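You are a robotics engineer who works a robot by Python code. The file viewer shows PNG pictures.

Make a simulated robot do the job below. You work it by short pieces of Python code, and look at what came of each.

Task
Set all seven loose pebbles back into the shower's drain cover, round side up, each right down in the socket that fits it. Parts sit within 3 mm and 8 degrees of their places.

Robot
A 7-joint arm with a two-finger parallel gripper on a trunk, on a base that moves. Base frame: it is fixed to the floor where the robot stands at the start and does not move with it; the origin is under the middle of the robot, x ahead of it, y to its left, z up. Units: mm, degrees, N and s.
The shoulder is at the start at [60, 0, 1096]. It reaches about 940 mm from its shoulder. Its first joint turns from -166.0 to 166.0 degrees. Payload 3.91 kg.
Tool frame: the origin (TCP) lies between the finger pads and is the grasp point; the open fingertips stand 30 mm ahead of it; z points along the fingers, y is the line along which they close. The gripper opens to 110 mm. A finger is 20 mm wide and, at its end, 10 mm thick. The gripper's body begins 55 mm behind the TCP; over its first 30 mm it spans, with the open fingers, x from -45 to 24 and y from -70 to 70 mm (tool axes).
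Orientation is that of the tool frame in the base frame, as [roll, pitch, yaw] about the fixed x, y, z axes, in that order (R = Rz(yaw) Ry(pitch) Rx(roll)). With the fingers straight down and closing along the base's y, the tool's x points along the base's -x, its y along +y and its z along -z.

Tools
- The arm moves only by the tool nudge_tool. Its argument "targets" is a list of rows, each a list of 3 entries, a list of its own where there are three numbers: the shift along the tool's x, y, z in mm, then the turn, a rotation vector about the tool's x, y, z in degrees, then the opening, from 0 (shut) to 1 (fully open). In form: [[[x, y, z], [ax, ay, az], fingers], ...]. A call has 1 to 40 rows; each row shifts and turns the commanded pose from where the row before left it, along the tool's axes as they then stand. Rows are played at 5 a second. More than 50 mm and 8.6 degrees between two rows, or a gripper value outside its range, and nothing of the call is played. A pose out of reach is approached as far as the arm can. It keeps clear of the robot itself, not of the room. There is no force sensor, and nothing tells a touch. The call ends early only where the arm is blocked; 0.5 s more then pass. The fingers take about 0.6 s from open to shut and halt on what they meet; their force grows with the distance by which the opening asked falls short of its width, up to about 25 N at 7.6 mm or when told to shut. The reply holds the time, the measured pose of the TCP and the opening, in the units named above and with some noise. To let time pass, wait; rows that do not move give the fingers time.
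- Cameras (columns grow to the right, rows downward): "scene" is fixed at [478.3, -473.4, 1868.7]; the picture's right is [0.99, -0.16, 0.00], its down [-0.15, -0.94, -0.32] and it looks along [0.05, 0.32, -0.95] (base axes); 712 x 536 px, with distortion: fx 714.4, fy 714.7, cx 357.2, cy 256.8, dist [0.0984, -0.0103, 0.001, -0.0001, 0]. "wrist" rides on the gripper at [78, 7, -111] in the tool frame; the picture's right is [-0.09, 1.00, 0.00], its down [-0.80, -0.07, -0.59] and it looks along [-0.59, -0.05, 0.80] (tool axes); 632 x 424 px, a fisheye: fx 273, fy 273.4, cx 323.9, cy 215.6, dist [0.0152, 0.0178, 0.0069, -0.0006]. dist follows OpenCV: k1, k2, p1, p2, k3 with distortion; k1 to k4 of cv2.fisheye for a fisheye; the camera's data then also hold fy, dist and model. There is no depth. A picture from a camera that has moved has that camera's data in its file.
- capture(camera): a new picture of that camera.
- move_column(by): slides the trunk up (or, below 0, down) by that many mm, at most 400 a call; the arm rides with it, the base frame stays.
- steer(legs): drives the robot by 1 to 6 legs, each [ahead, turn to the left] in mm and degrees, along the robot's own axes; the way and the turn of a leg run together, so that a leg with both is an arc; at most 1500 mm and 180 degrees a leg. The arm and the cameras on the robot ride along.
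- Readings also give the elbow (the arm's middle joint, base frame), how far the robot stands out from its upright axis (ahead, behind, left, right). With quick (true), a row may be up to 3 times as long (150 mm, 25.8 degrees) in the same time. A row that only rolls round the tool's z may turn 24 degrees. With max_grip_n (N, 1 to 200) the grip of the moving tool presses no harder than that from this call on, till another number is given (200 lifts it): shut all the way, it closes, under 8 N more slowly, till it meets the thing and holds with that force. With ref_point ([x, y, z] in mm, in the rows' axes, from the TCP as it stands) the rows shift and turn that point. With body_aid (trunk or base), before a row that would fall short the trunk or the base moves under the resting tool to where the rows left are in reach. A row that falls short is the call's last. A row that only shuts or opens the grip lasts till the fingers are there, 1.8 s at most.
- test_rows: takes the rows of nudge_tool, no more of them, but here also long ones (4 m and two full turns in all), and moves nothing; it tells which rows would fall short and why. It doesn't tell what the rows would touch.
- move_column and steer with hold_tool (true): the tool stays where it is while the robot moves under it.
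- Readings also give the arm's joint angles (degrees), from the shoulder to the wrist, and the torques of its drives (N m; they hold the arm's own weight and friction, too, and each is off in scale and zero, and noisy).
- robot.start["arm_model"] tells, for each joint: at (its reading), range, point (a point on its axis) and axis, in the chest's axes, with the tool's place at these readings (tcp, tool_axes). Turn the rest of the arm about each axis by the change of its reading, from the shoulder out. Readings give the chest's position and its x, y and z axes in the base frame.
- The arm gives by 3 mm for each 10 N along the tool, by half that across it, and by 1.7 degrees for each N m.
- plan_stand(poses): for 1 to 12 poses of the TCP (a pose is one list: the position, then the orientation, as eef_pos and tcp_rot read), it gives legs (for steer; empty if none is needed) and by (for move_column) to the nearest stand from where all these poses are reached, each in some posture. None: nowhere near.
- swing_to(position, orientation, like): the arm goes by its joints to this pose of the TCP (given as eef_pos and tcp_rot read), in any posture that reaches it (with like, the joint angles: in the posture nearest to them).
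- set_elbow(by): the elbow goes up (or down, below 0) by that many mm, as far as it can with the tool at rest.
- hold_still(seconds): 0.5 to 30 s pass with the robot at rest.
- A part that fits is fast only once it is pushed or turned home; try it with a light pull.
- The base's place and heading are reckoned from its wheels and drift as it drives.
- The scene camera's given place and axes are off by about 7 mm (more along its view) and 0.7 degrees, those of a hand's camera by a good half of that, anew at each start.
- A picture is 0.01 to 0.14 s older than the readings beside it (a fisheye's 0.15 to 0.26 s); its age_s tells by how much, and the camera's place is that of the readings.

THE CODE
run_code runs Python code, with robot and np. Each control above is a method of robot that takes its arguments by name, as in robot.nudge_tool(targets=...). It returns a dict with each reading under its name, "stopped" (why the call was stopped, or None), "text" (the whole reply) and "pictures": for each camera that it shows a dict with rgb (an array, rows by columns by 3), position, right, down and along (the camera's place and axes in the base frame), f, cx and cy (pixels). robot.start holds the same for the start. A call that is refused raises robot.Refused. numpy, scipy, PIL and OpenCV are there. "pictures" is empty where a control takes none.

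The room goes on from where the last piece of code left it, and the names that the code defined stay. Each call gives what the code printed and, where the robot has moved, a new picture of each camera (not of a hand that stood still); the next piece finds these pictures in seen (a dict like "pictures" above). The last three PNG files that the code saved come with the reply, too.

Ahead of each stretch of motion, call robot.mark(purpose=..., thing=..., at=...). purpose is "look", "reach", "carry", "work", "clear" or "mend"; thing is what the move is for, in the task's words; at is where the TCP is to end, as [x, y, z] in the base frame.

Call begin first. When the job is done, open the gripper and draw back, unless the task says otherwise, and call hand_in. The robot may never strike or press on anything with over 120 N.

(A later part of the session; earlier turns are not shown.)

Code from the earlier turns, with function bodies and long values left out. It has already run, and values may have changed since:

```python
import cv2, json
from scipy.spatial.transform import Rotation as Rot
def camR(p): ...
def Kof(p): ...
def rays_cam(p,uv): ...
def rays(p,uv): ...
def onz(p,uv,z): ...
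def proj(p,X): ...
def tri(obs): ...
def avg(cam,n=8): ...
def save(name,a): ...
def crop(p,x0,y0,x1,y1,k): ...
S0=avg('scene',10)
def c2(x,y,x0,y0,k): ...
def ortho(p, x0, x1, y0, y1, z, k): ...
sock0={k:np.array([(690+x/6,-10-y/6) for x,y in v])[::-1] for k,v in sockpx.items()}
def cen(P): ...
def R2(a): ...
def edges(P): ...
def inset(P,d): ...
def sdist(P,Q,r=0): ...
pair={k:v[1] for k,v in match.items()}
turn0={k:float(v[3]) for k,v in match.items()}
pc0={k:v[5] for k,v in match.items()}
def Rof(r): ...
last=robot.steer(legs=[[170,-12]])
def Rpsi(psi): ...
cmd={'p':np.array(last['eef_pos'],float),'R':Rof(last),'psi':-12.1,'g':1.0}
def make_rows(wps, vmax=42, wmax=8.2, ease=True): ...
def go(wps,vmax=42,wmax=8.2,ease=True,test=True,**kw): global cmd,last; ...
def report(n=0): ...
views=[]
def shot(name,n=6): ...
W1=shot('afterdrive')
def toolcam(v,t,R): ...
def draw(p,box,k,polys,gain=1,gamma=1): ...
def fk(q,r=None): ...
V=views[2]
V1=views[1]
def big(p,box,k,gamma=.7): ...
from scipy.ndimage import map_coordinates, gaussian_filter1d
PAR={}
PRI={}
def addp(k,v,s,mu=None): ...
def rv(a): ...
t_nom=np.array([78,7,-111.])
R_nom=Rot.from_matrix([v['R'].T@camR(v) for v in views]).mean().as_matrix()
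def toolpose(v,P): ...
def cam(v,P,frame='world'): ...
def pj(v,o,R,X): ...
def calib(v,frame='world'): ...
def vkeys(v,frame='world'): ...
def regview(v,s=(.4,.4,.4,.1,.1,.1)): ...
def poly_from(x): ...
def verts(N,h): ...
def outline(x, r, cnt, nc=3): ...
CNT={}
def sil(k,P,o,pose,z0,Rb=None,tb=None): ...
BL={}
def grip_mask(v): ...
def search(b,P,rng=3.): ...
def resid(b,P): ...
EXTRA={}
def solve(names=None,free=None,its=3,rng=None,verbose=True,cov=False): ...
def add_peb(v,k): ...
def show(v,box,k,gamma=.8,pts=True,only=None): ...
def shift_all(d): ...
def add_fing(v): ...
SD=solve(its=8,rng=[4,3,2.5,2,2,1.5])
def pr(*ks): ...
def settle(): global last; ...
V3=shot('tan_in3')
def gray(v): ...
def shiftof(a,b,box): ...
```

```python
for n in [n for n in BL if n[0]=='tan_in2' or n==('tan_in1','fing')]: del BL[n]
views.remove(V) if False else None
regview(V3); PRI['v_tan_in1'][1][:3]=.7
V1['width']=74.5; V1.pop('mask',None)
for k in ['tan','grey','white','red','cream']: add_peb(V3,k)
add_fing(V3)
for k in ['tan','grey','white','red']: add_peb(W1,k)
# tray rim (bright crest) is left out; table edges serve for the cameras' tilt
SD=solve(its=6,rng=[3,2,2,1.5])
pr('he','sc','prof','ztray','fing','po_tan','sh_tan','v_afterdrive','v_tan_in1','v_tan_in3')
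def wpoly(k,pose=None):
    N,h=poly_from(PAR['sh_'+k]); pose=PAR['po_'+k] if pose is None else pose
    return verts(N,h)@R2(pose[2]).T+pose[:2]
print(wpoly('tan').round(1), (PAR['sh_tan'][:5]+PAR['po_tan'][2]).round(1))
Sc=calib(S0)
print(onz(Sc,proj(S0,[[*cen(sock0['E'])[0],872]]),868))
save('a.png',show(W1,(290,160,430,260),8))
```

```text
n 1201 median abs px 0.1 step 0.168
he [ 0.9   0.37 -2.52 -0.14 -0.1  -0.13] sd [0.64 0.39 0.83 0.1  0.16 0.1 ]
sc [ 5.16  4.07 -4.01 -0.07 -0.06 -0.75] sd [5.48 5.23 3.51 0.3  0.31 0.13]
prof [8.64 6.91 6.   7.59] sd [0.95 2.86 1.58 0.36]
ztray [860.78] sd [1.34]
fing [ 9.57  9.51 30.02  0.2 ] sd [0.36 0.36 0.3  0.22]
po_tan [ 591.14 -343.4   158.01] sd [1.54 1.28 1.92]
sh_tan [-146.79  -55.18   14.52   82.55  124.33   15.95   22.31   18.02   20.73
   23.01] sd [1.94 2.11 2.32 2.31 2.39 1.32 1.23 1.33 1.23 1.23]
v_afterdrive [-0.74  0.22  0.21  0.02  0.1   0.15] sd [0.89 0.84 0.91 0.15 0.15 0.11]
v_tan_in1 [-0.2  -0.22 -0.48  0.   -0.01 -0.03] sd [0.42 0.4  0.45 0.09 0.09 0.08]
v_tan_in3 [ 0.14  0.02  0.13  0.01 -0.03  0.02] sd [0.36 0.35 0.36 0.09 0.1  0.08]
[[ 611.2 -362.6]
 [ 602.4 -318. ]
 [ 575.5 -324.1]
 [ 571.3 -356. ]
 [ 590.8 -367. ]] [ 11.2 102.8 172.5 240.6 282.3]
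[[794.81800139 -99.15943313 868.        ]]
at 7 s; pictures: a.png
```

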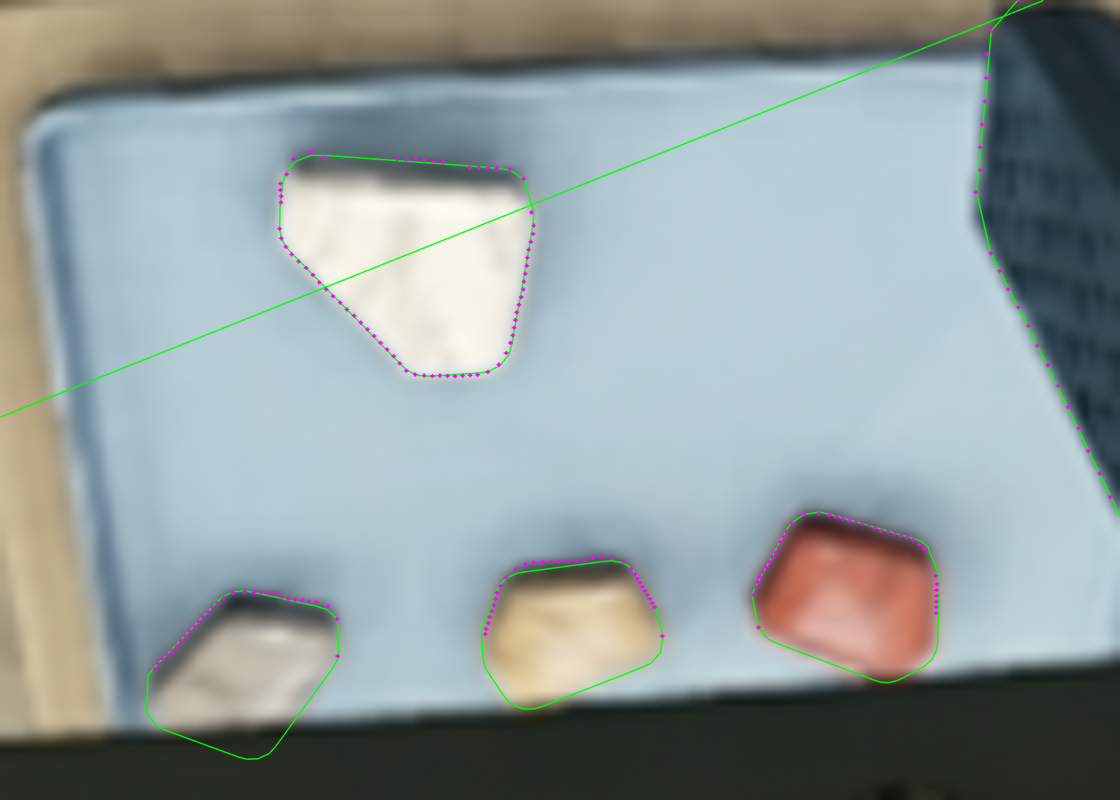

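```python
def grasp_pose(k,i,j,du=None,wi=.5):
    # edges i and j under the fingers; returns centre, heading (one of two), width
    Pw=wpoly(k); n=len(Pw); a=PAR['sh_'+k][:n]+PAR['po_'+k][2]
    d=((a[j]+180-a[i]+180)%360-180); ang=a[i]+d*(1-wi); nn=np.array([np.cos(np.radians(ang)),np.sin(np.radians(ang))]); u=np.array([nn[1],-nn[0]])
    c=cen(Pw)[0]; ei=Pw[[i,(i+1)%n]]; ej=Pw[[j,(j+1)%n]]
    ui=np.sort((ei-c)@u); uj=np.sort((ej-c)@u)
    if du is None: du=0.
    yi=np.interp(du,ui,((ei-c)@nn)[np.argsort((ei-c)@u)]); yj=np.interp(du,uj,((ej-c)@nn)[np.argsort((ej-c)@u)])
    print(k,'wedge',d.round(1),'spans',ui.round(1),uj.round(1),'width',(yi-yj).round(1),'psi',((ang-90+180)%360-180).round(1))
    return c+du*u+nn*(yi+yj)/2,(ang-90+180)%360-180,yi-yj
c,psi,w=grasp_pose('tan',1,4,du=3); print(c)
robot.mark(purpose='reach',thing='tan pebble',at=[float(c[0]),float(c[1]),895.])
go([([*c,915],psi,58),([*c,895],psi,58)],vmax=14,test=False)
settle()
V4=shot('tan_at'); regview(V4); add_fing(V4)
for k in ['tan','grey','red','cream']: add_peb(V4,k)
SD=solve(its=5,rng=[3,2,1.5])
pr('he','prof','ztray','fing','po_tan','sh_tan','v_tan_at')
save('a.png',show(V4,(130,60,490,260),4))
```

```text
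tan wedge -0.5 spans [-11.   16.6] [-5.4 15.5] width 45.3 psi 12.6
[ 594.0528392  -343.10591367]
rows 5 t 8.1 pos [593.4, -343.4, 894.9] err [-0.7 -0.3 -0.1] rot err [ 0.17  0.14 -0.29] w 58.4 stopped None 
  q [16.3, 38.8, -15.1, 109.0, 16.9, 34.5, -66.7] tq [-0.08, -19.39, -1.35, -5.01, 0.06, -0.04, -0.01]
rows 0 t 8.6 pos [593.3, -343.4, 895.0] err [-0.8 -0.3  0. ] rot err [ 0.17  0.14 -0.29] w 58.4 stopped None 
  q [16.3, 38.8, -15.1, 109.0, 16.8, 34.5, -66.7] tq [-0.67, -20.07, -1.67, -5.13, 0.01, 0.05, 0.04]
n 1409 median abs px 0.101 step 0.117
he [ 0.98  0.33 -2.91 -0.16 -0.06 -0.14] sd [0.61 0.33 0.79 0.09 0.14 0.09]
prof [8.61 7.01 5.71 7.54] sd [0.82 2.86 1.38 0.29]
ztray [862.1] sd [1.14]
fing [ 9.57  9.53 30.02  0.35] sd [0.36 0.36 0.3  0.19]
po_tan [ 590.17 -343.32  157.88] sd [1.48 1.25 1.86]
sh_tan [-146.8   -55.33   14.51   82.04  124.99   15.9    22.21   17.97   20.73
   22.89] sd [1.87 1.96 2.17 2.1  2.17 1.32 1.23 1.33 1.23 1.23]
v_tan_at [ 0.51 -0.09 -0.2   0.04 -0.02 -0.05] sd [0.29 0.28 0.3  0.08 0.1  0.07]
at 9 s; pictures: scene, wrist, a.png
```

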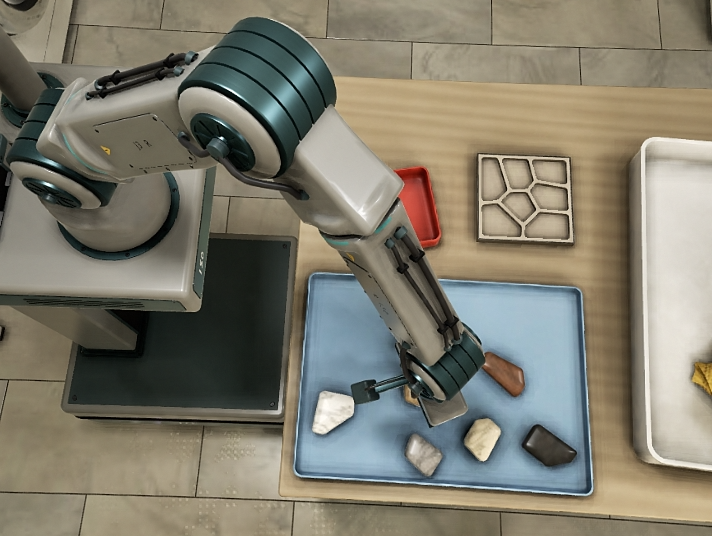

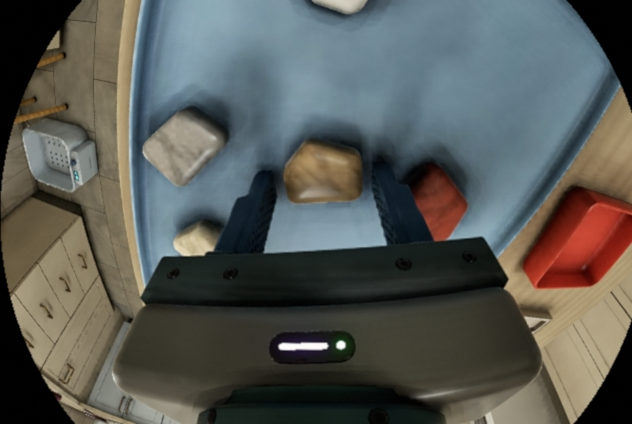

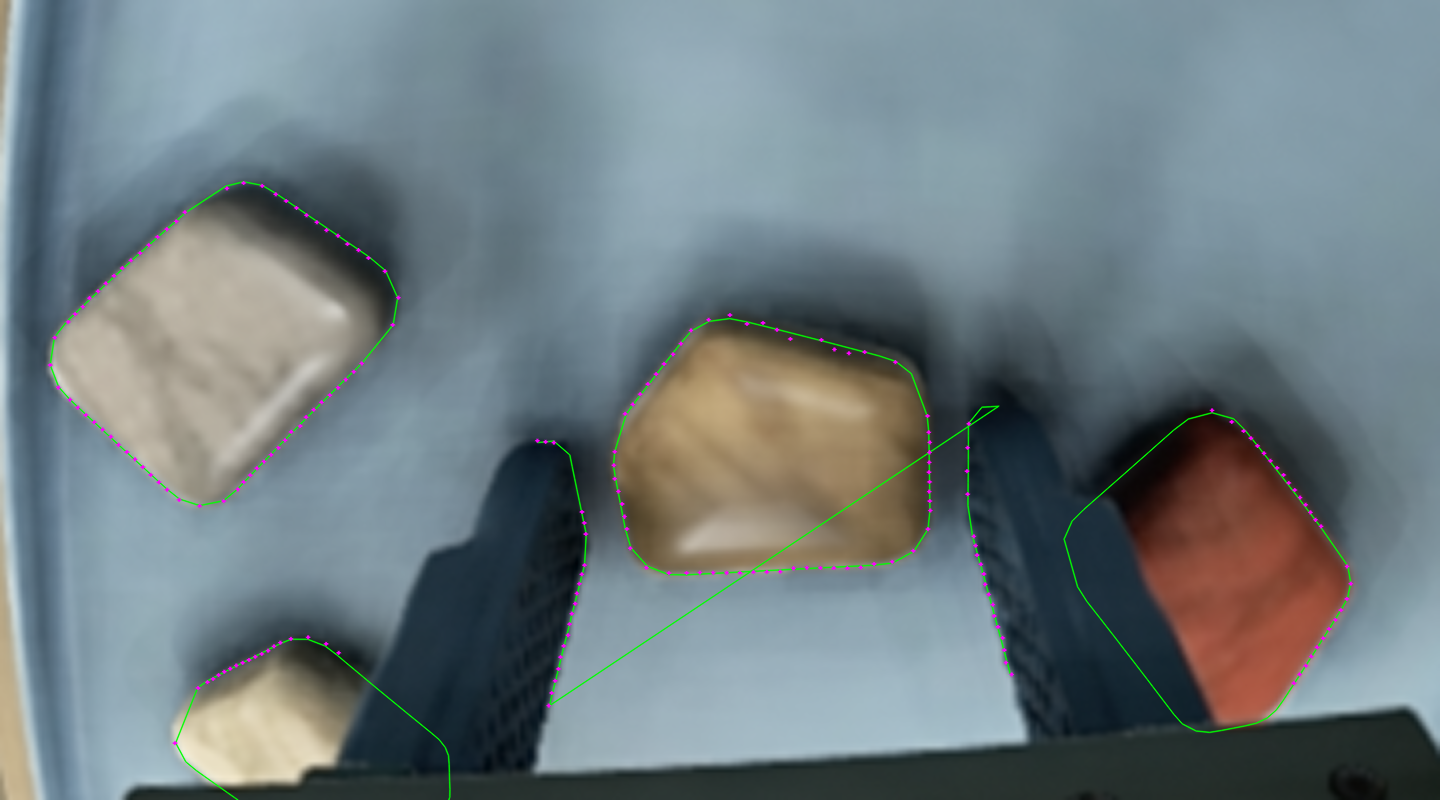

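```python
def grip(mm,n=1,**kw):
    global last
    last=robot.nudge_tool(targets=[[[0,0,0],[0,0,0],float(mm/110)]]*n,**kw); cmd['g']=mm/110; report(n)
wp=[([594.5,-342.5,925],11,0),([670,-245,985],-62,0),([770,-122,985],-140,0)]
g=cmd['g']; cmd['g']=0; go(wp,test='only'); cmd['g']=g
grip(0,max_grip_n=12)
V5=shot('tan_held')
save('a.png',draw(V5,(240,120,410,230),7,[],gamma=.8))
```

```text
21 every row is in reach
rows 1 t 10.0 pos [593.4, -343.4, 894.8] err [-0.7 -0.3 -0.2] rot err [ 0.08  0.12 -0.29] w 44.5 stopped None 
  q [16.2, 38.8, -15.1, 109.0, 16.8, 34.4, -66.6] tq [-0.7, -19.66, -1.71, -5.11, 0.01, 0.02, 0.04]
at 10 s; pictures: scene, wrist, a.png
```

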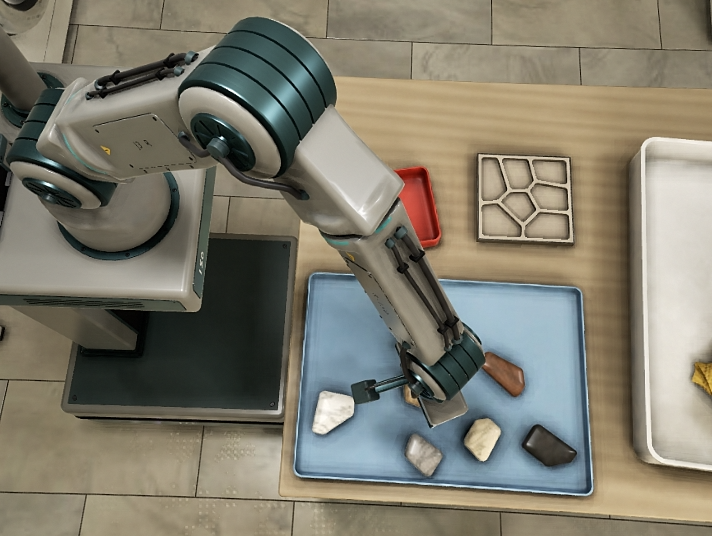

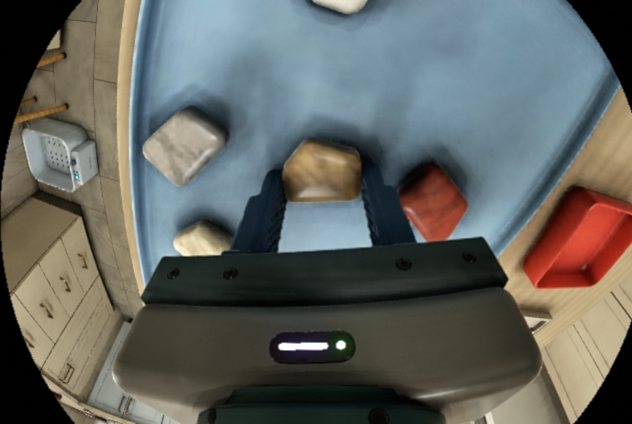

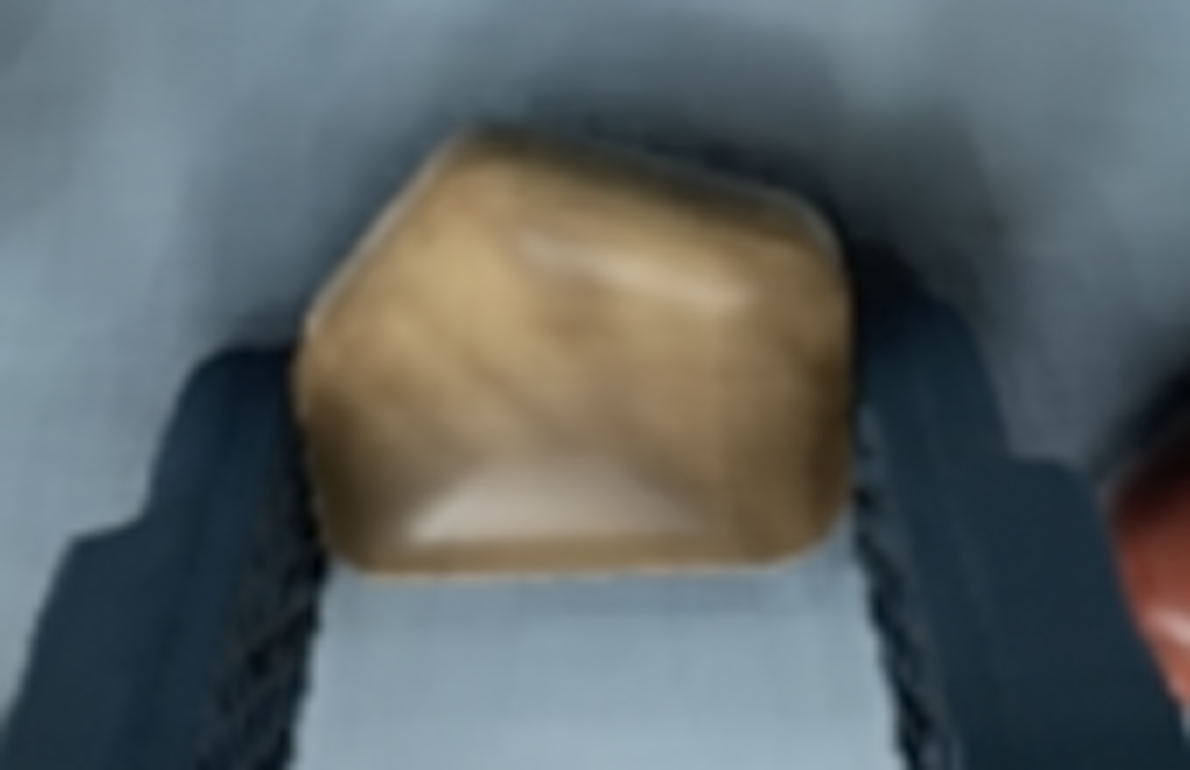

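```python
robot.mark(purpose='carry',thing='tan pebble',at=[791,-101,898])
go(wp,test=False); settle()
V6=shot('tan_c1')
save('a.png',draw(V6,(190,0,470,220),5,[],gamma=.9))
```

```text
rows 21 t 14.7 pos [769.6, -121.7, 984.8] err [-0.4  0.3 -0.2] rot err [ 0.05 -0.22  0.2 ] w 44.5 stopped None 
  q [-36.7, 48.4, -53.1, 91.9, 43.0, 61.9, 99.2] tq [-0.12, -21.17, -6.15, -5.62, 0.11, -0.06, -0.01]
rows 0 t 15.2 pos [769.7, -121.7, 985.0] err [-0.3  0.3  0. ] rot err [ 0.05 -0.22  0.1 ] w 44.5 stopped None 
  q [-36.6, 48.5, -53.1, 91.8, 42.9, 62.0, 99.3] tq [-0.75, -20.46, -6.41, -5.69, 0.05, -0.04, 0.0]
at 15 s; pictures: scene, wrist, a.png
```

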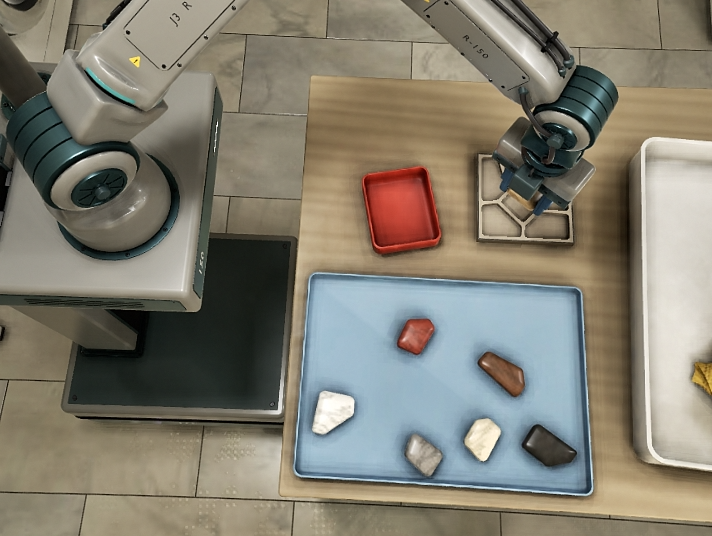

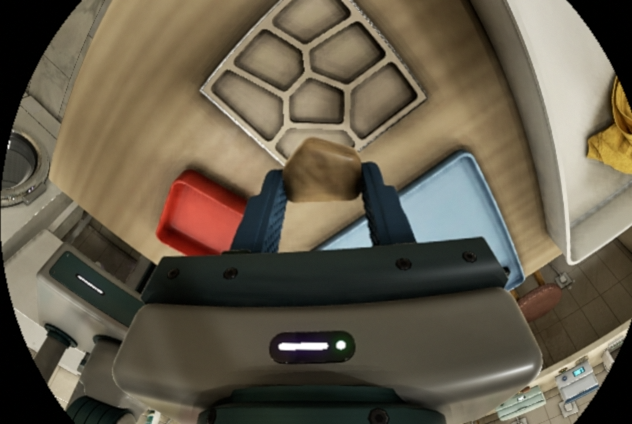

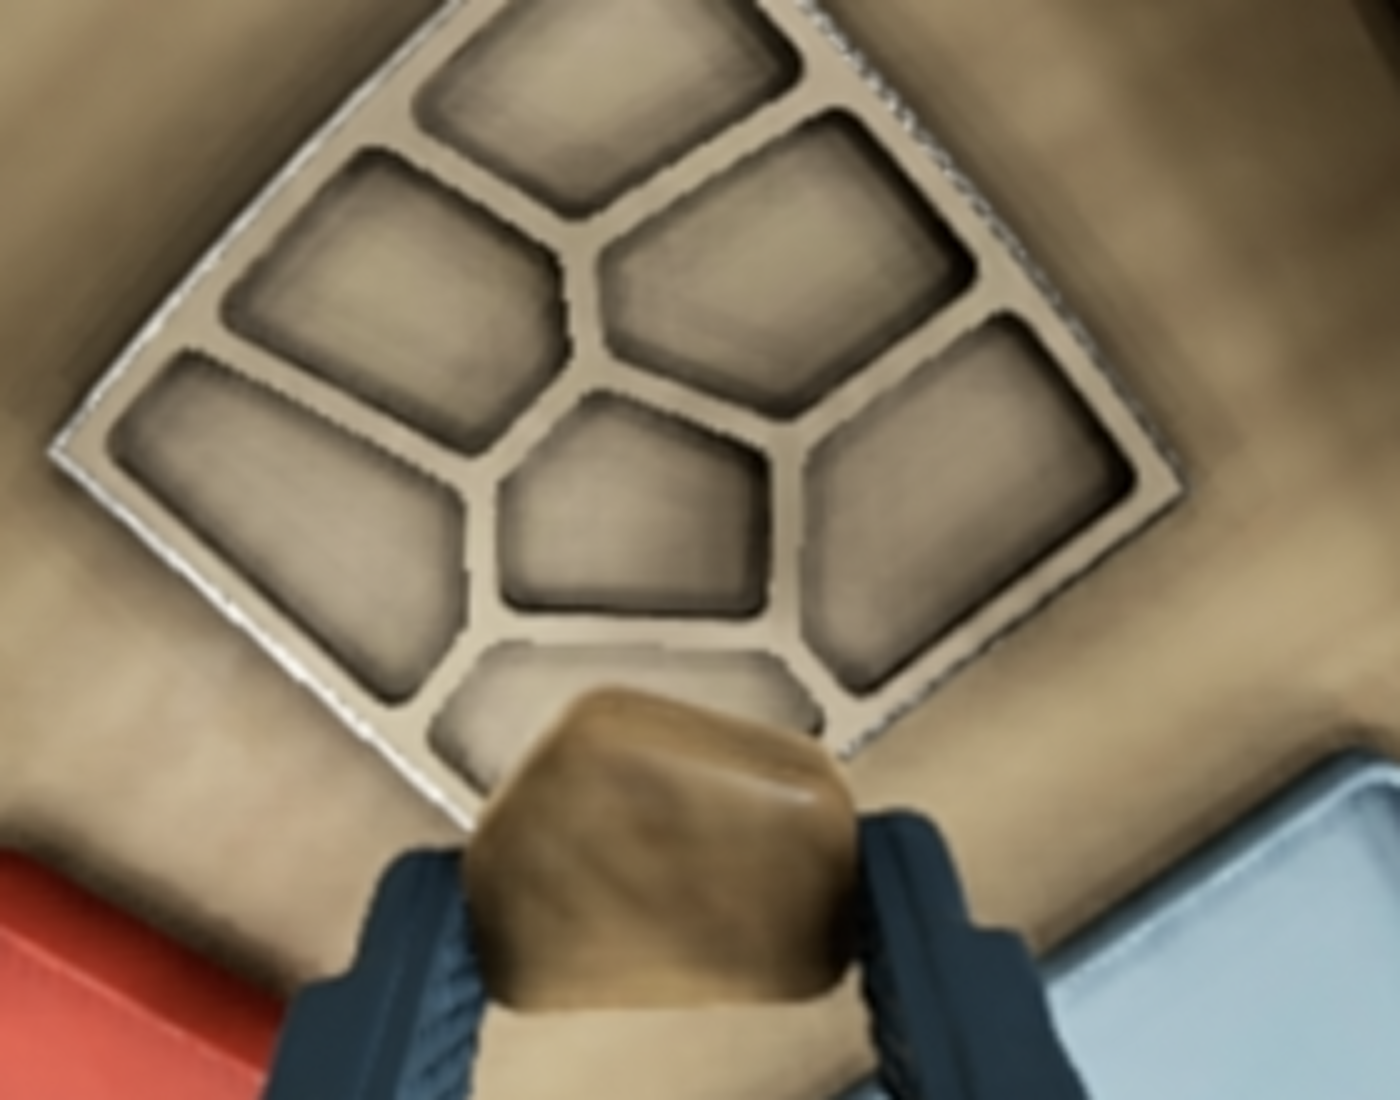

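```python
addp('cov',[870,1.0,7.5],[10,1,3])  # top z, clearance, corner radius
Sc=calib(S0)
for k,s_ in pair.items():
    c=onz(Sc,proj(S0,[[*cen(sock0[s_])[0],872]]),870)[0,:2]
    addp('so_'+k,[*c,-.75],[15,15,6]); n=len(PAR['sh_'+k])//2
    addp('sd_'+k,np.zeros(2*n),np.r_[[.3]*n,[.12]*n])
CC=np.array([810,-85.]); addp('cp0',[0,0,0],1e-3); epoch='cp0'
def sockpose(k,P,ep):
    d=P[ep]; s=P['so_'+k]; return np.r_[R2(d[2])@(s[:2]-CC)+CC+d[:2],s[2]+d[2]]
def sockshape(k,P):
    x=P['sh_'+k]+P['sd_'+k]; n=len(x)//2; x[n:]+=P['cov'][1]; return x
def add_sock(v,k,mask=None):
    ep=epoch
    def fn(P,o):
        p,n,tag=outline(sockshape(k,P),P['cov'][2],CNT[k]); po=sockpose(k,P,ep); R=R2(po[2]); p=p@R.T+po[:2]; n=n@R.T
        return np.c_[p,np.full(len(p),P['cov'][0])],np.c_[-n[:,1],n[:,0],np.zeros(len(n))],np.where(tag<0,.6,1.)
    b=dict(v=v,fn=fn,frame='world',kind='up',keys=vkeys(v)+['sh_'+k,'sd_'+k,'so_'+k,'cov',ep],thr=8)
    if mask is not None: b['mask']=mask
    if v['model']!='fisheye': b['sig']=.7
    BL[(v['name'],'s_'+k)]=b
FL=np.diag([1.,-1,-1])  # flips a z-up frame into the tool's
def heldframe(h): return FL@rv([h[4],h[5],0])@rv([0,0,h[2]]), FL@np.array([h[0],h[1],h[3]])
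def new_hold(k,vg,key=None):
    key=key or 'h_'+k
    p,Rt=toolpose(vg,PAR); po=PAR['po_'+k]; M=FL@Rt.T; t=M@(np.r_[po[:2],PAR['ztray'][0]]-p); th=np.degrees(np.arctan2(*(M@np.r_[R2(po[2])[:,0],0])[[1,0]]))
    addp(key,[t[0],t[1],th,t[2],0,0],[3,3,8,10,.7,.7])
    EXTRA[key]=(lambda P:np.array([(P[key][3]-(P['ztray'][0]-toolpose(vg,P)[0][2]))/.3]),[key,'ztray','v_'+vg['name']])
def add_held(v,k,key=None):
    key=key or 'h_'+k; v['held']=(k,key)
    def fn(P,o):
        Rb,tb=heldframe(P[key]); X,T,c,tag=sil(k,P,o,np.zeros(3),0.,Rb,tb)
        return X,T,np.where(c<0,.7,1.)*np.where(tag<0,.6,1)
    BL[(v['name'],'h_'+k)]=dict(v=v,fn=fn,frame='tool',kind='any',keys=['he','sh_'+k,key,'prof'],mask=lambda v:np.zeros((424,632),np.uint8),thr=5)
def full_mask(v):
    m=grip_mask(v).copy(); ex=np.zeros_like(m)
    if 'held' in v:
        b=BL[(v['name'],'h_'+v['held'][0])]; o,R=cam(v,PAR,'tool')
        cv2.fillConvexPoly(ex,cv2.convexHull(np.round(pj(v,o,R,b['fn'](PAR,o)[0])).astype(np.int32)),1)
    for k in v.get('placed',[]):
        o,R=cam(v,PAR); X=sil(k,PAR,o,sockpose(k,PAR,v['epoch']),PAR['cov'][0]-6)[0]; X[:,2]=np.maximum(X[:,2],PAR['cov'][0])
        cv2.fillConvexPoly(ex,cv2.convexHull(np.round(pj(v,o,R,X)).astype(np.int32)),1)
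    return m|cv2.dilate(ex,np.ones((7,7),np.uint8))
for k in pair: add_sock(S0,k)
SD=solve(names=[n for n in BL if n[0]=='S0' and n[1].startswith('s_')],free=['so_'+k for k in pair],its=3,rng=[2,1.5])
regview(V6); new_hold('tan',V4); add_held(V6,'tan'); add_held(V5,'tan')
for k in pair: add_sock(V6,k,full_mask)
save('a.png',show(V6,(190,0,470,220),5,pts=False)); save('b.png',show(S0,(465,140,590,255),8))
```

```text
n 508 median abs px 0.189 step 0.192
at 15 s; pictures: a.png, b.png
```

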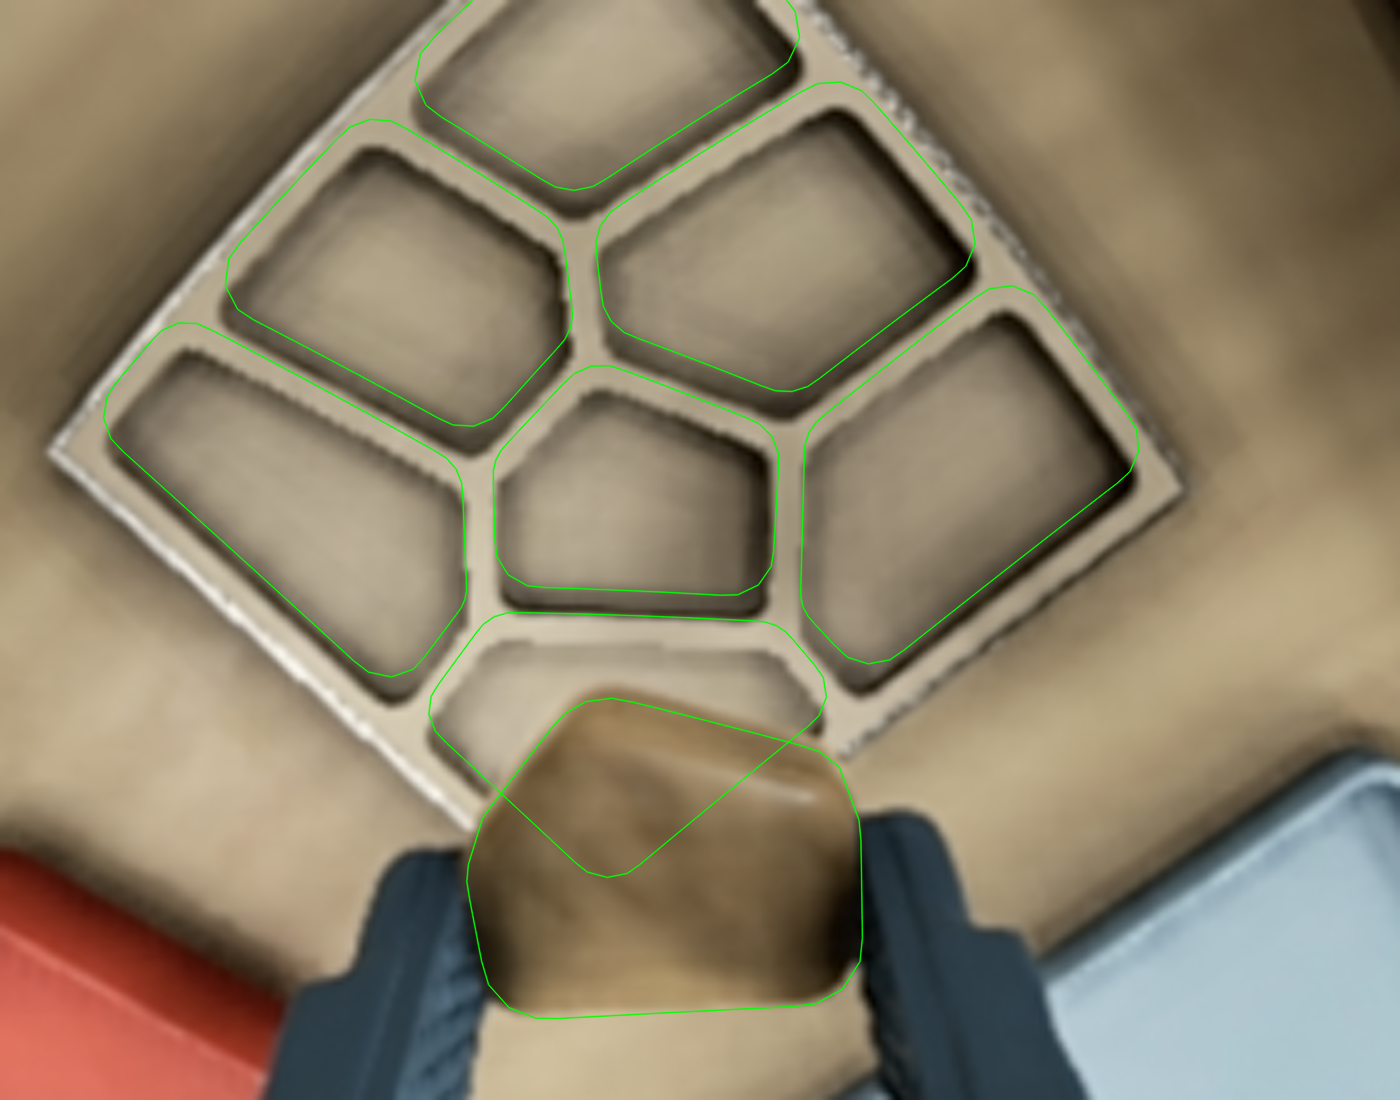

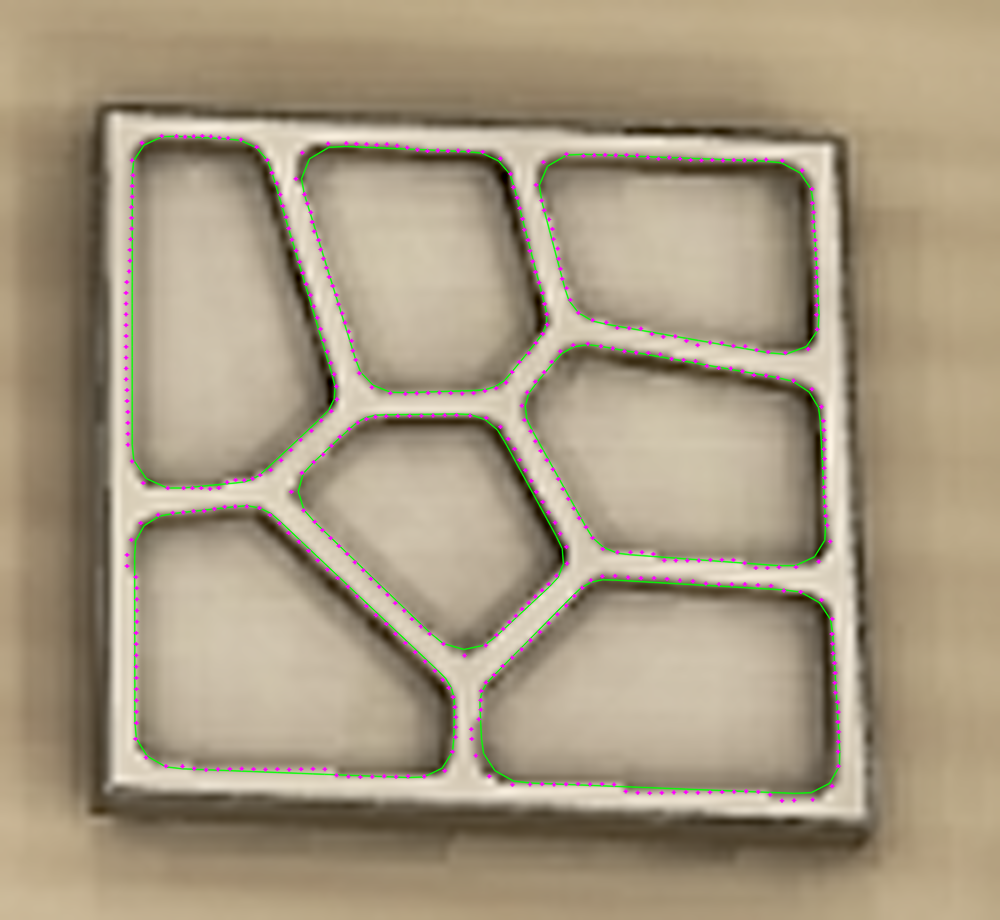

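```python
def lock_on(v,rng=(7,5,3,2,1.5)):
    k='v_'+v['name']; s=PRI[k][1].copy(); PRI[k][1][:]=[8,8,3,.2,.2,.6]
    names=[n for n,b in BL.items() if b['v'] is v]
    hn=[n for n in names if n[1].startswith('h_')]
    if hn: solve(names=hn,free=[v['held'][1]],its=3,rng=[3,2,1.5],verbose=False)
    solve(names=[n for n in names if BL[n]['frame']=='world'],free=[k],its=len(rng),rng=list(rng),verbose=False); print('lock',PAR[k].round(2)); PRI[k][1][:]=s
    for n in names: search(BL[n],PAR,1.5)
lock_on(V6); search(BL[('tan_held','h_tan')],PAR,1.5)
SD=solve(its=3); SD=solve(its=4,rng=[1.5])
pr('he','sc','prof','ztray','fing','cov','h_tan','so_tan','sh_tan','sd_tan',*[k for k in PAR if k.startswith('v_')])
save('a.png',show(V6,(190,0,470,220),5))
```

```text
lock [ 4.11  2.22  0.77  0.21 -0.03  0.07]
n 2458 median abs px 0.112 step 0.121
n 2469 median abs px 0.101 step 0.098
he [ 1.52  0.2  -3.51 -0.21 -0.06 -0.17] sd [0.57 0.29 0.73 0.08 0.13 0.08]
sc [  4.74   6.63 -12.25  -0.15  -0.03  -0.67] sd [3.97 3.3  2.75 0.19 0.22 0.08]
prof [7.91 6.88 5.88 7.45] sd [0.73 2.84 1.32 0.27]
ztray [864.52] sd [0.9]
fing [ 9.82  9.32 30.03  0.49] sd [0.34 0.35 0.3  0.18]
cov [871.6    0.88   5.4 ] sd [0.8  0.09 0.32]
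h_tan [  6.22  -0.5  -35.99 -30.53   0.13  -0.1 ] sd [1.25 1.14 1.75 0.85 0.64 0.67]
so_tan [ 7.8911e+02 -1.0276e+02 -7.8000e-01] sd [1.28 1.22 1.73]
sh_tan [-146.73  -54.81   14.21   81.72  124.67   15.82   21.82   18.76   20.67
   22.97] sd [1.7  1.76 1.78 1.8  1.89 1.2  1.14 1.21 1.14 1.14]
sd_tan [-0.01  0.04 -0.02 -0.01  0.    0.01 -0.04  0.03 -0.02 -0.02] sd [0.29 0.29 0.29 0.3  0.3  0.11 0.11 0.11 0.11 0.11]
v_afterdrive [-0.27  0.   -0.12 -0.11  0.01  0.09] sd [0.84 0.81 0.89 0.14 0.14 0.1 ]
v_tan_in1 [-0.13 -0.38 -1.15 -0.   -0.   -0.01] sd [0.38 0.35 0.4  0.09 0.09 0.07]
v_tan_in2 [ 0.29  0.08 -0.12  0.05 -0.03  0.05] sd 
v_tan_in3 [-0.44  0.1   0.27  0.02  0.    0.03] sd [0.27 0.26 0.27 0.08 0.09 0.06]
v_tan_at [ 0.34 -0.08  0.04  0.07 -0.02 -0.06] sd [0.27 0.26 0.3  0.08 0.1  0.07]
v_tan_c1 [ 0.17  0.09  0.1   0.04 -0.02  0.06] sd [0.38 0.37 0.4  0.1  0.1  0.08]
at 15 s; pictures: a.png
```

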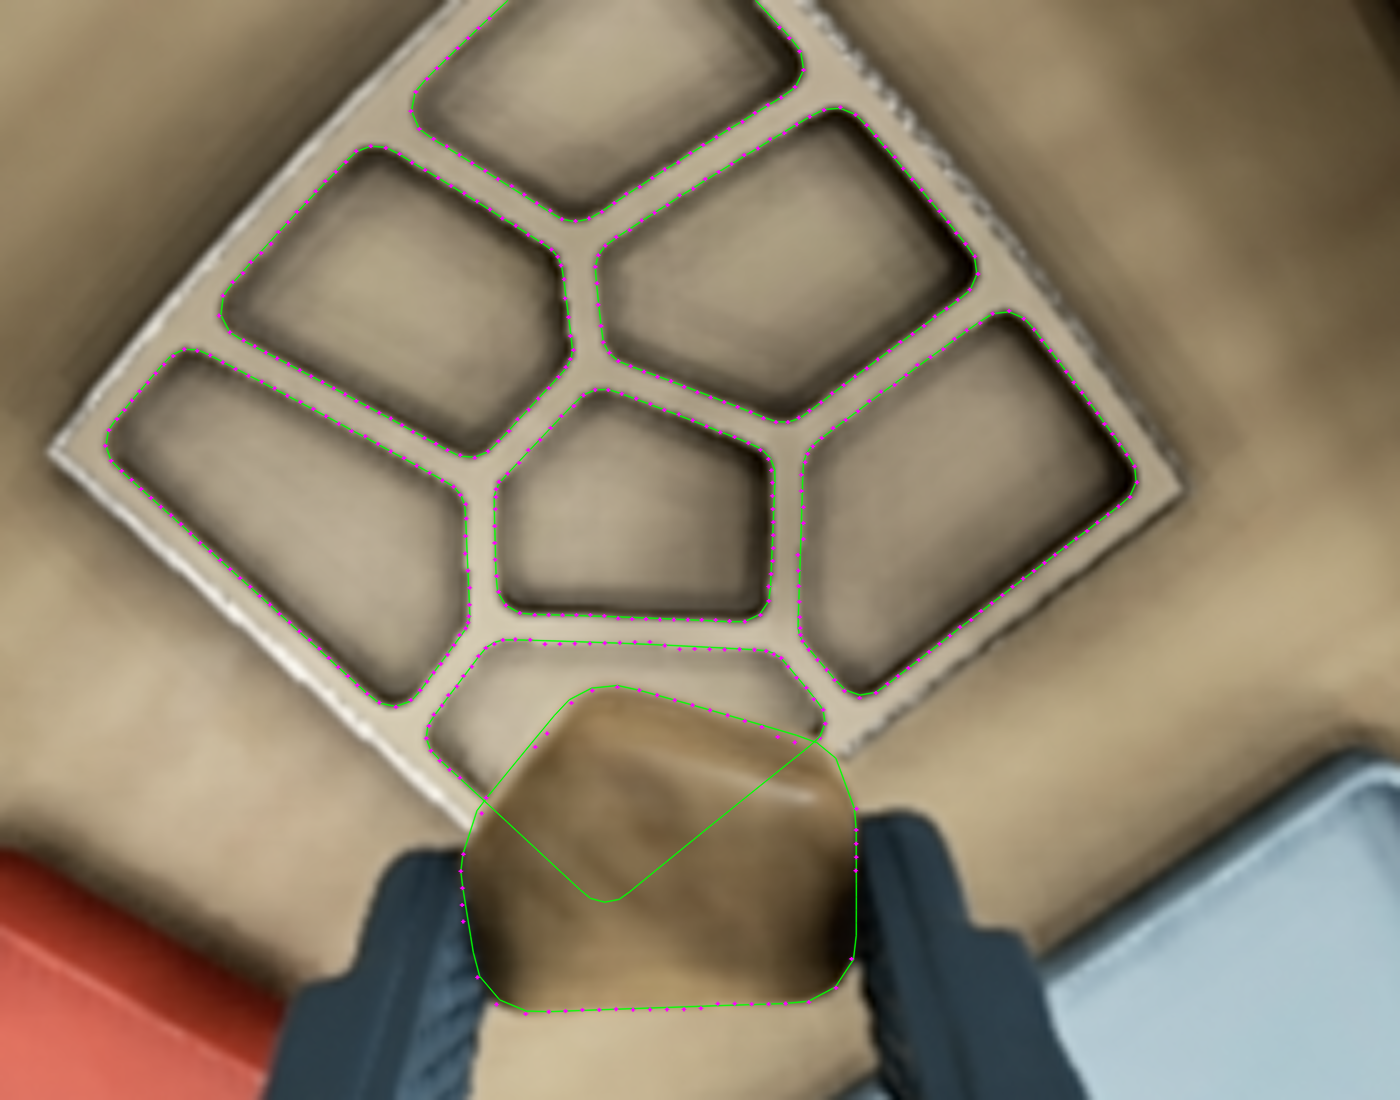

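```python
def place_pose(k,key=None):
    h=PAR[key or 'h_'+k]; s=sockpose(k,PAR,epoch)
    psi=s[2]-h[2]-180; psi=cmd['psi']+(psi-cmd['psi']+180)%360-180
    Rb,tb=heldframe(h); xy=s[:2]-(Rpsi(psi)@tb)[:2]; z=PAR['cov'][0]-h[3]
    return xy,psi,z   # z: TCP height at which the pebble's bottom is level with the cover's top
xy,psi,z=place_pose('tan'); print(xy,psi,z)
go([([*xy,z+35],psi,0),([*xy,z+9],psi,0)],vmax=22,test=False); settle()
V7=shot('tan_c2'); regview(V7); add_held(V7,'tan')
for k in pair: add_sock(V7,k,full_mask)
lock_on(V7,(4,3,2,1.5))
SD=solve(its=2); SD=solve(its=3,rng=[1.5])
pr('he','sc','prof','ztray','fing','cov','h_tan','so_tan',*[k for k in PAR if k.startswith('v_')])
print(place_pose('tan'),cmd['p'],cmd['psi'])
save('a.png',show(V7,(160,20,490,260),4.5))
```

```text
[ 783.73582879 -105.9400802 ] -144.7874228846759 902.1318028549798
rows 5 t 16.7 pos [784.5, -105.4, 911.4] err [0.8 0.5 0.3] rot err [ 0.22  0.03 -0.01] w 44.5 stopped None 
  q [-35.4, 55.6, -48.7, 90.9, 48.2, 56.5, 103.6] tq [-0.87, -22.57, -6.79, -4.99, 0.03, 0.01, 0.02]
rows 0 t 17.2 pos [784.6, -105.3, 911.6] err [0.9 0.6 0.5] rot err [ 0.22  0.03 -0.01] w 44.5 stopped None 
  q [-35.4, 55.6, -48.8, 90.9, 48.2, 56.6, 103.6] tq [-0.51, -22.35, -6.7, -5.31, 0.02, 0.03, 0.02]
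lock [-0.16  0.28 -0.21  0.08  0.17 -0.05]
n 2868 median abs px 0.107 step 0.093
n 2864 median abs px 0.101 step 0.072
he [ 1.5   0.24 -3.38 -0.2  -0.08 -0.16] sd [0.51 0.28 0.71 0.07 0.11 0.08]
sc [  4.65   7.69 -12.23  -0.21  -0.04  -0.68] sd [3.9  3.18 2.69 0.19 0.22 0.08]
prof [8.05 6.92 5.76 7.41] sd [0.7  2.84 1.31 0.26]
ztray [864.39] sd [0.86]
fing [ 9.78  9.35 30.03  0.47] sd [0.33 0.35 0.3  0.18]
cov [8.717e+02 8.600e-01 5.270e+00] sd [0.71 0.08 0.22]
h_tan [ 6.290e+00 -5.300e-01 -3.581e+01 -3.059e+01  7.000e-02  2.000e-02] sd [1.24 1.14 1.72 0.82 0.63 0.66]
so_tan [ 789.12 -103.     -0.87] sd [1.25 1.18 1.71]
v_afterdrive [-0.26  0.08 -0.15 -0.1   0.03  0.1 ] sd [0.83 0.8  0.88 0.14 0.13 0.1 ]
v_tan_in1 [-0.14 -0.37 -1.22 -0.   -0.   -0.02] sd [0.37 0.35 0.39 0.09 0.09 0.06]
v_tan_in2 [ 0.29  0.08 -0.12  0.05 -0.03  0.05] sd 
v_tan_in3 [-0.44  0.09  0.27  0.02  0.01  0.03] sd [0.27 0.26 0.27 0.08 0.09 0.06]
v_tan_at [ 0.37 -0.1   0.06  0.07 -0.01 -0.07] sd [0.27 0.25 0.3  0.08 0.1  0.07]
v_tan_c1 [ 0.27 -0.02  0.22  0.01 -0.06  0.07] sd [0.3  0.29 0.3  0.09 0.09 0.07]
v_tan_c2 [-0.12  0.12 -0.11  0.04  0.06 -0.01] sd [0.3  0.29 0.3  0.08 0.09 0.07]
(array([ 783.66595023, -106.16701323]), np.float64(-145.05885111193464), np.float64(902.2872047481195)) [ 783.73582879 -105.9400802   911.13180285] -144.7874228846759
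at 17 s; pictures: scene, wrist, a.png
```

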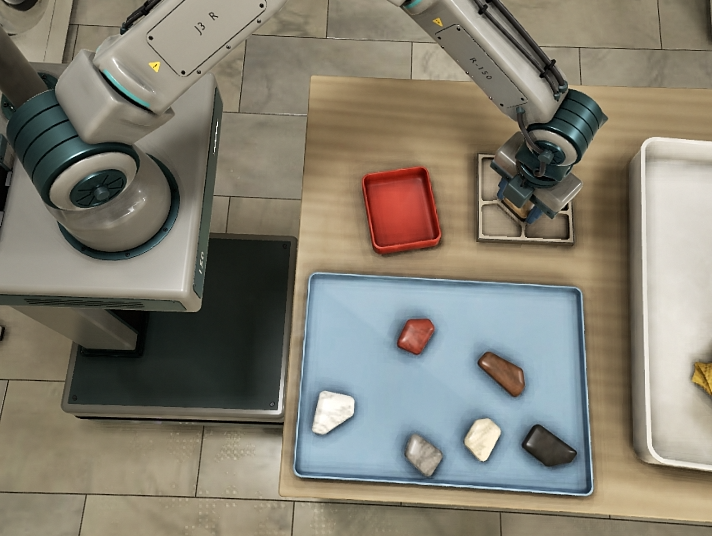

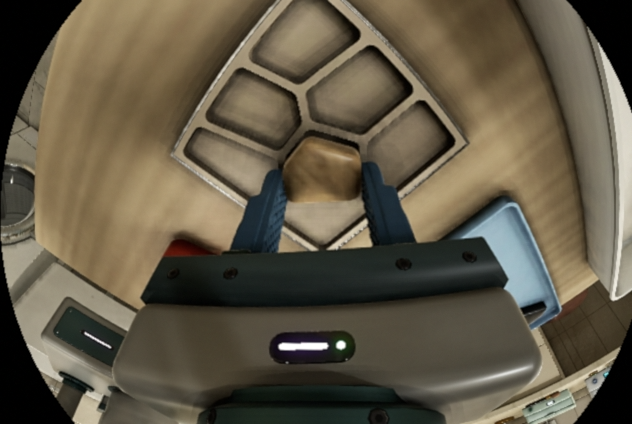

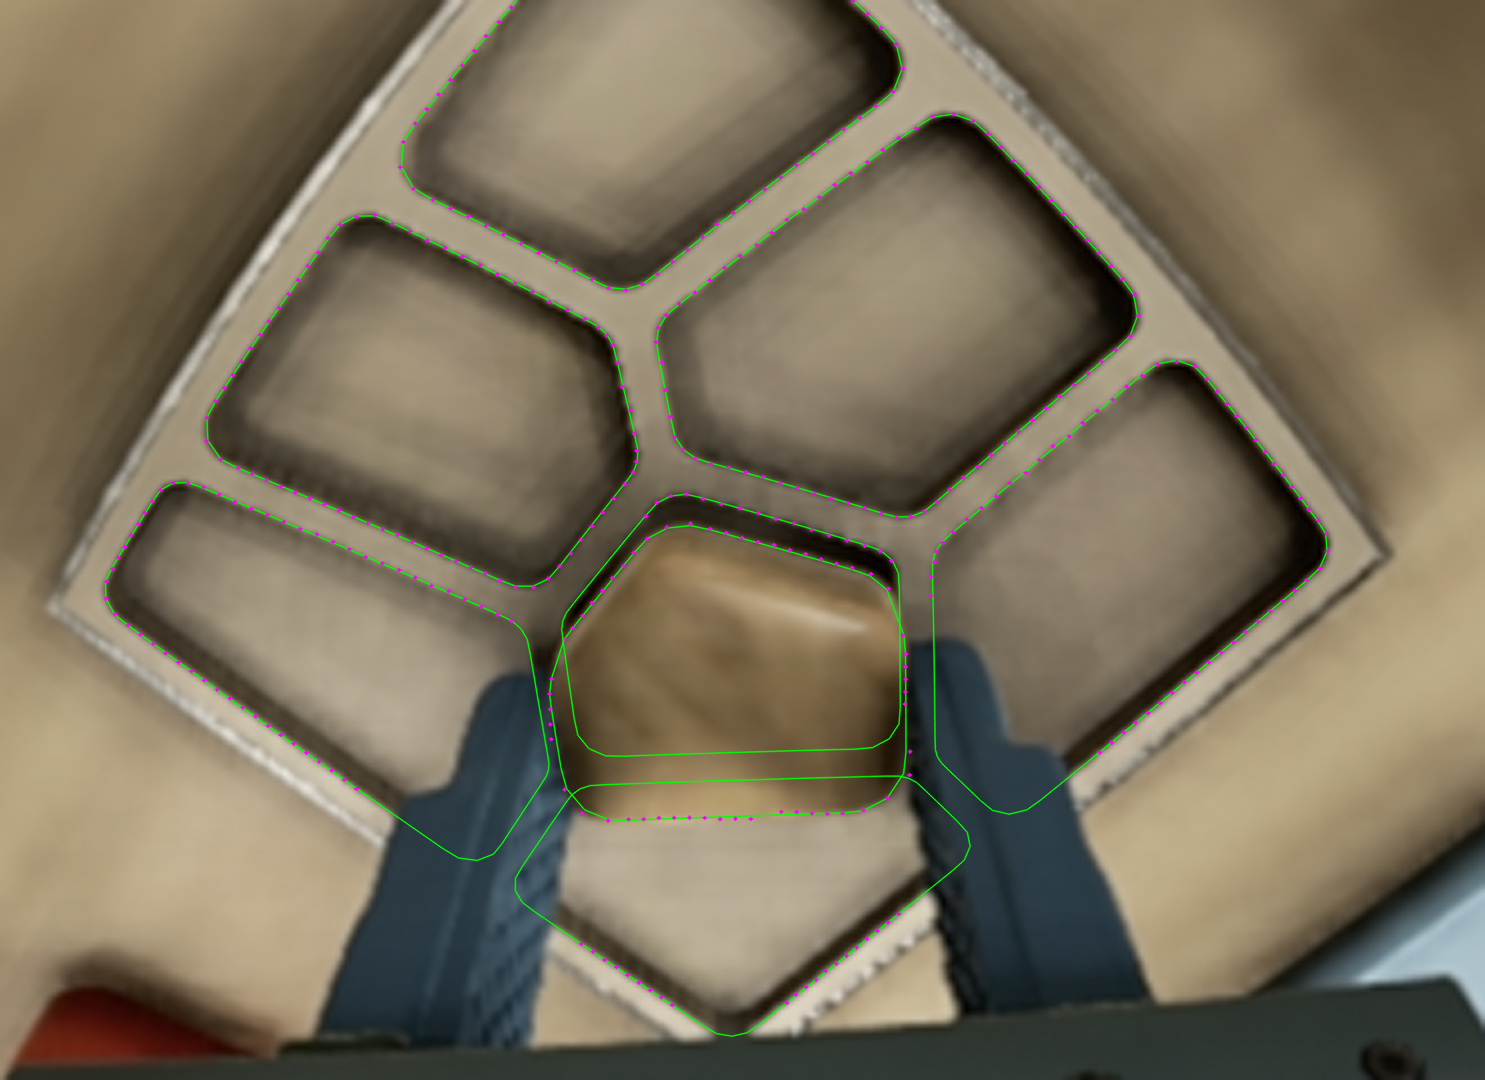

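```python
def final_pose(k,v,key=None):
    xy,psi,z=place_pose(k,key); d=PAR['v_'+v['name']]
    return xy-.6*d[:2],psi-.6*d[5],z-.6*d[2]
xy,psi,z=final_pose('tan',V7)
go([([*xy,z+3],psi,0),([*xy,901.0],psi,0)],vmax=5,test=False); settle()
V8=shot('tan_c3'); regview(V8); add_held(V8,'tan')
for k in pair: add_sock(V8,k,full_mask)
lock_on(V8,(3,2,1.5))
S8=avg('scene',6)
save('a.png',np.hstack([show(V8,(260,110,390,230),6),draw(V8,(260,110,390,230),6,[],gamma=.7)]))
save('b.png',crop(S8,470,150,590,255,8))
```

```text
rows 4 t 18.2 pos [784.0, -107.3, 903.6] err [ 0.3 -1.1  2.6] rot err [ 0.2  -0.11  0.25] w 44.5 stopped None 
  q [-35.1, 56.2, -48.2, 91.0, 48.7, 55.6, 103.2] tq [-0.02, -19.27, -5.07, -3.79, -0.11, 0.38, 0.07]
rows 0 t 18.7 pos [784.0, -107.3, 903.6] err [ 0.3 -1.1  2.6] rot err [ 0.2  -0.11  0.25] w 44.5 stopped None 
  q [-35.1, 56.2, -48.2, 91.0, 48.7, 55.7, 103.3] tq [-0.34, -19.78, -5.37, -3.5, -0.11, 0.17, 0.02]
lock [ 0.06 -0.17  2.49  0.03 -0.03  0.22]
at 19 s; pictures: scene, wrist, a.png, b.png
```

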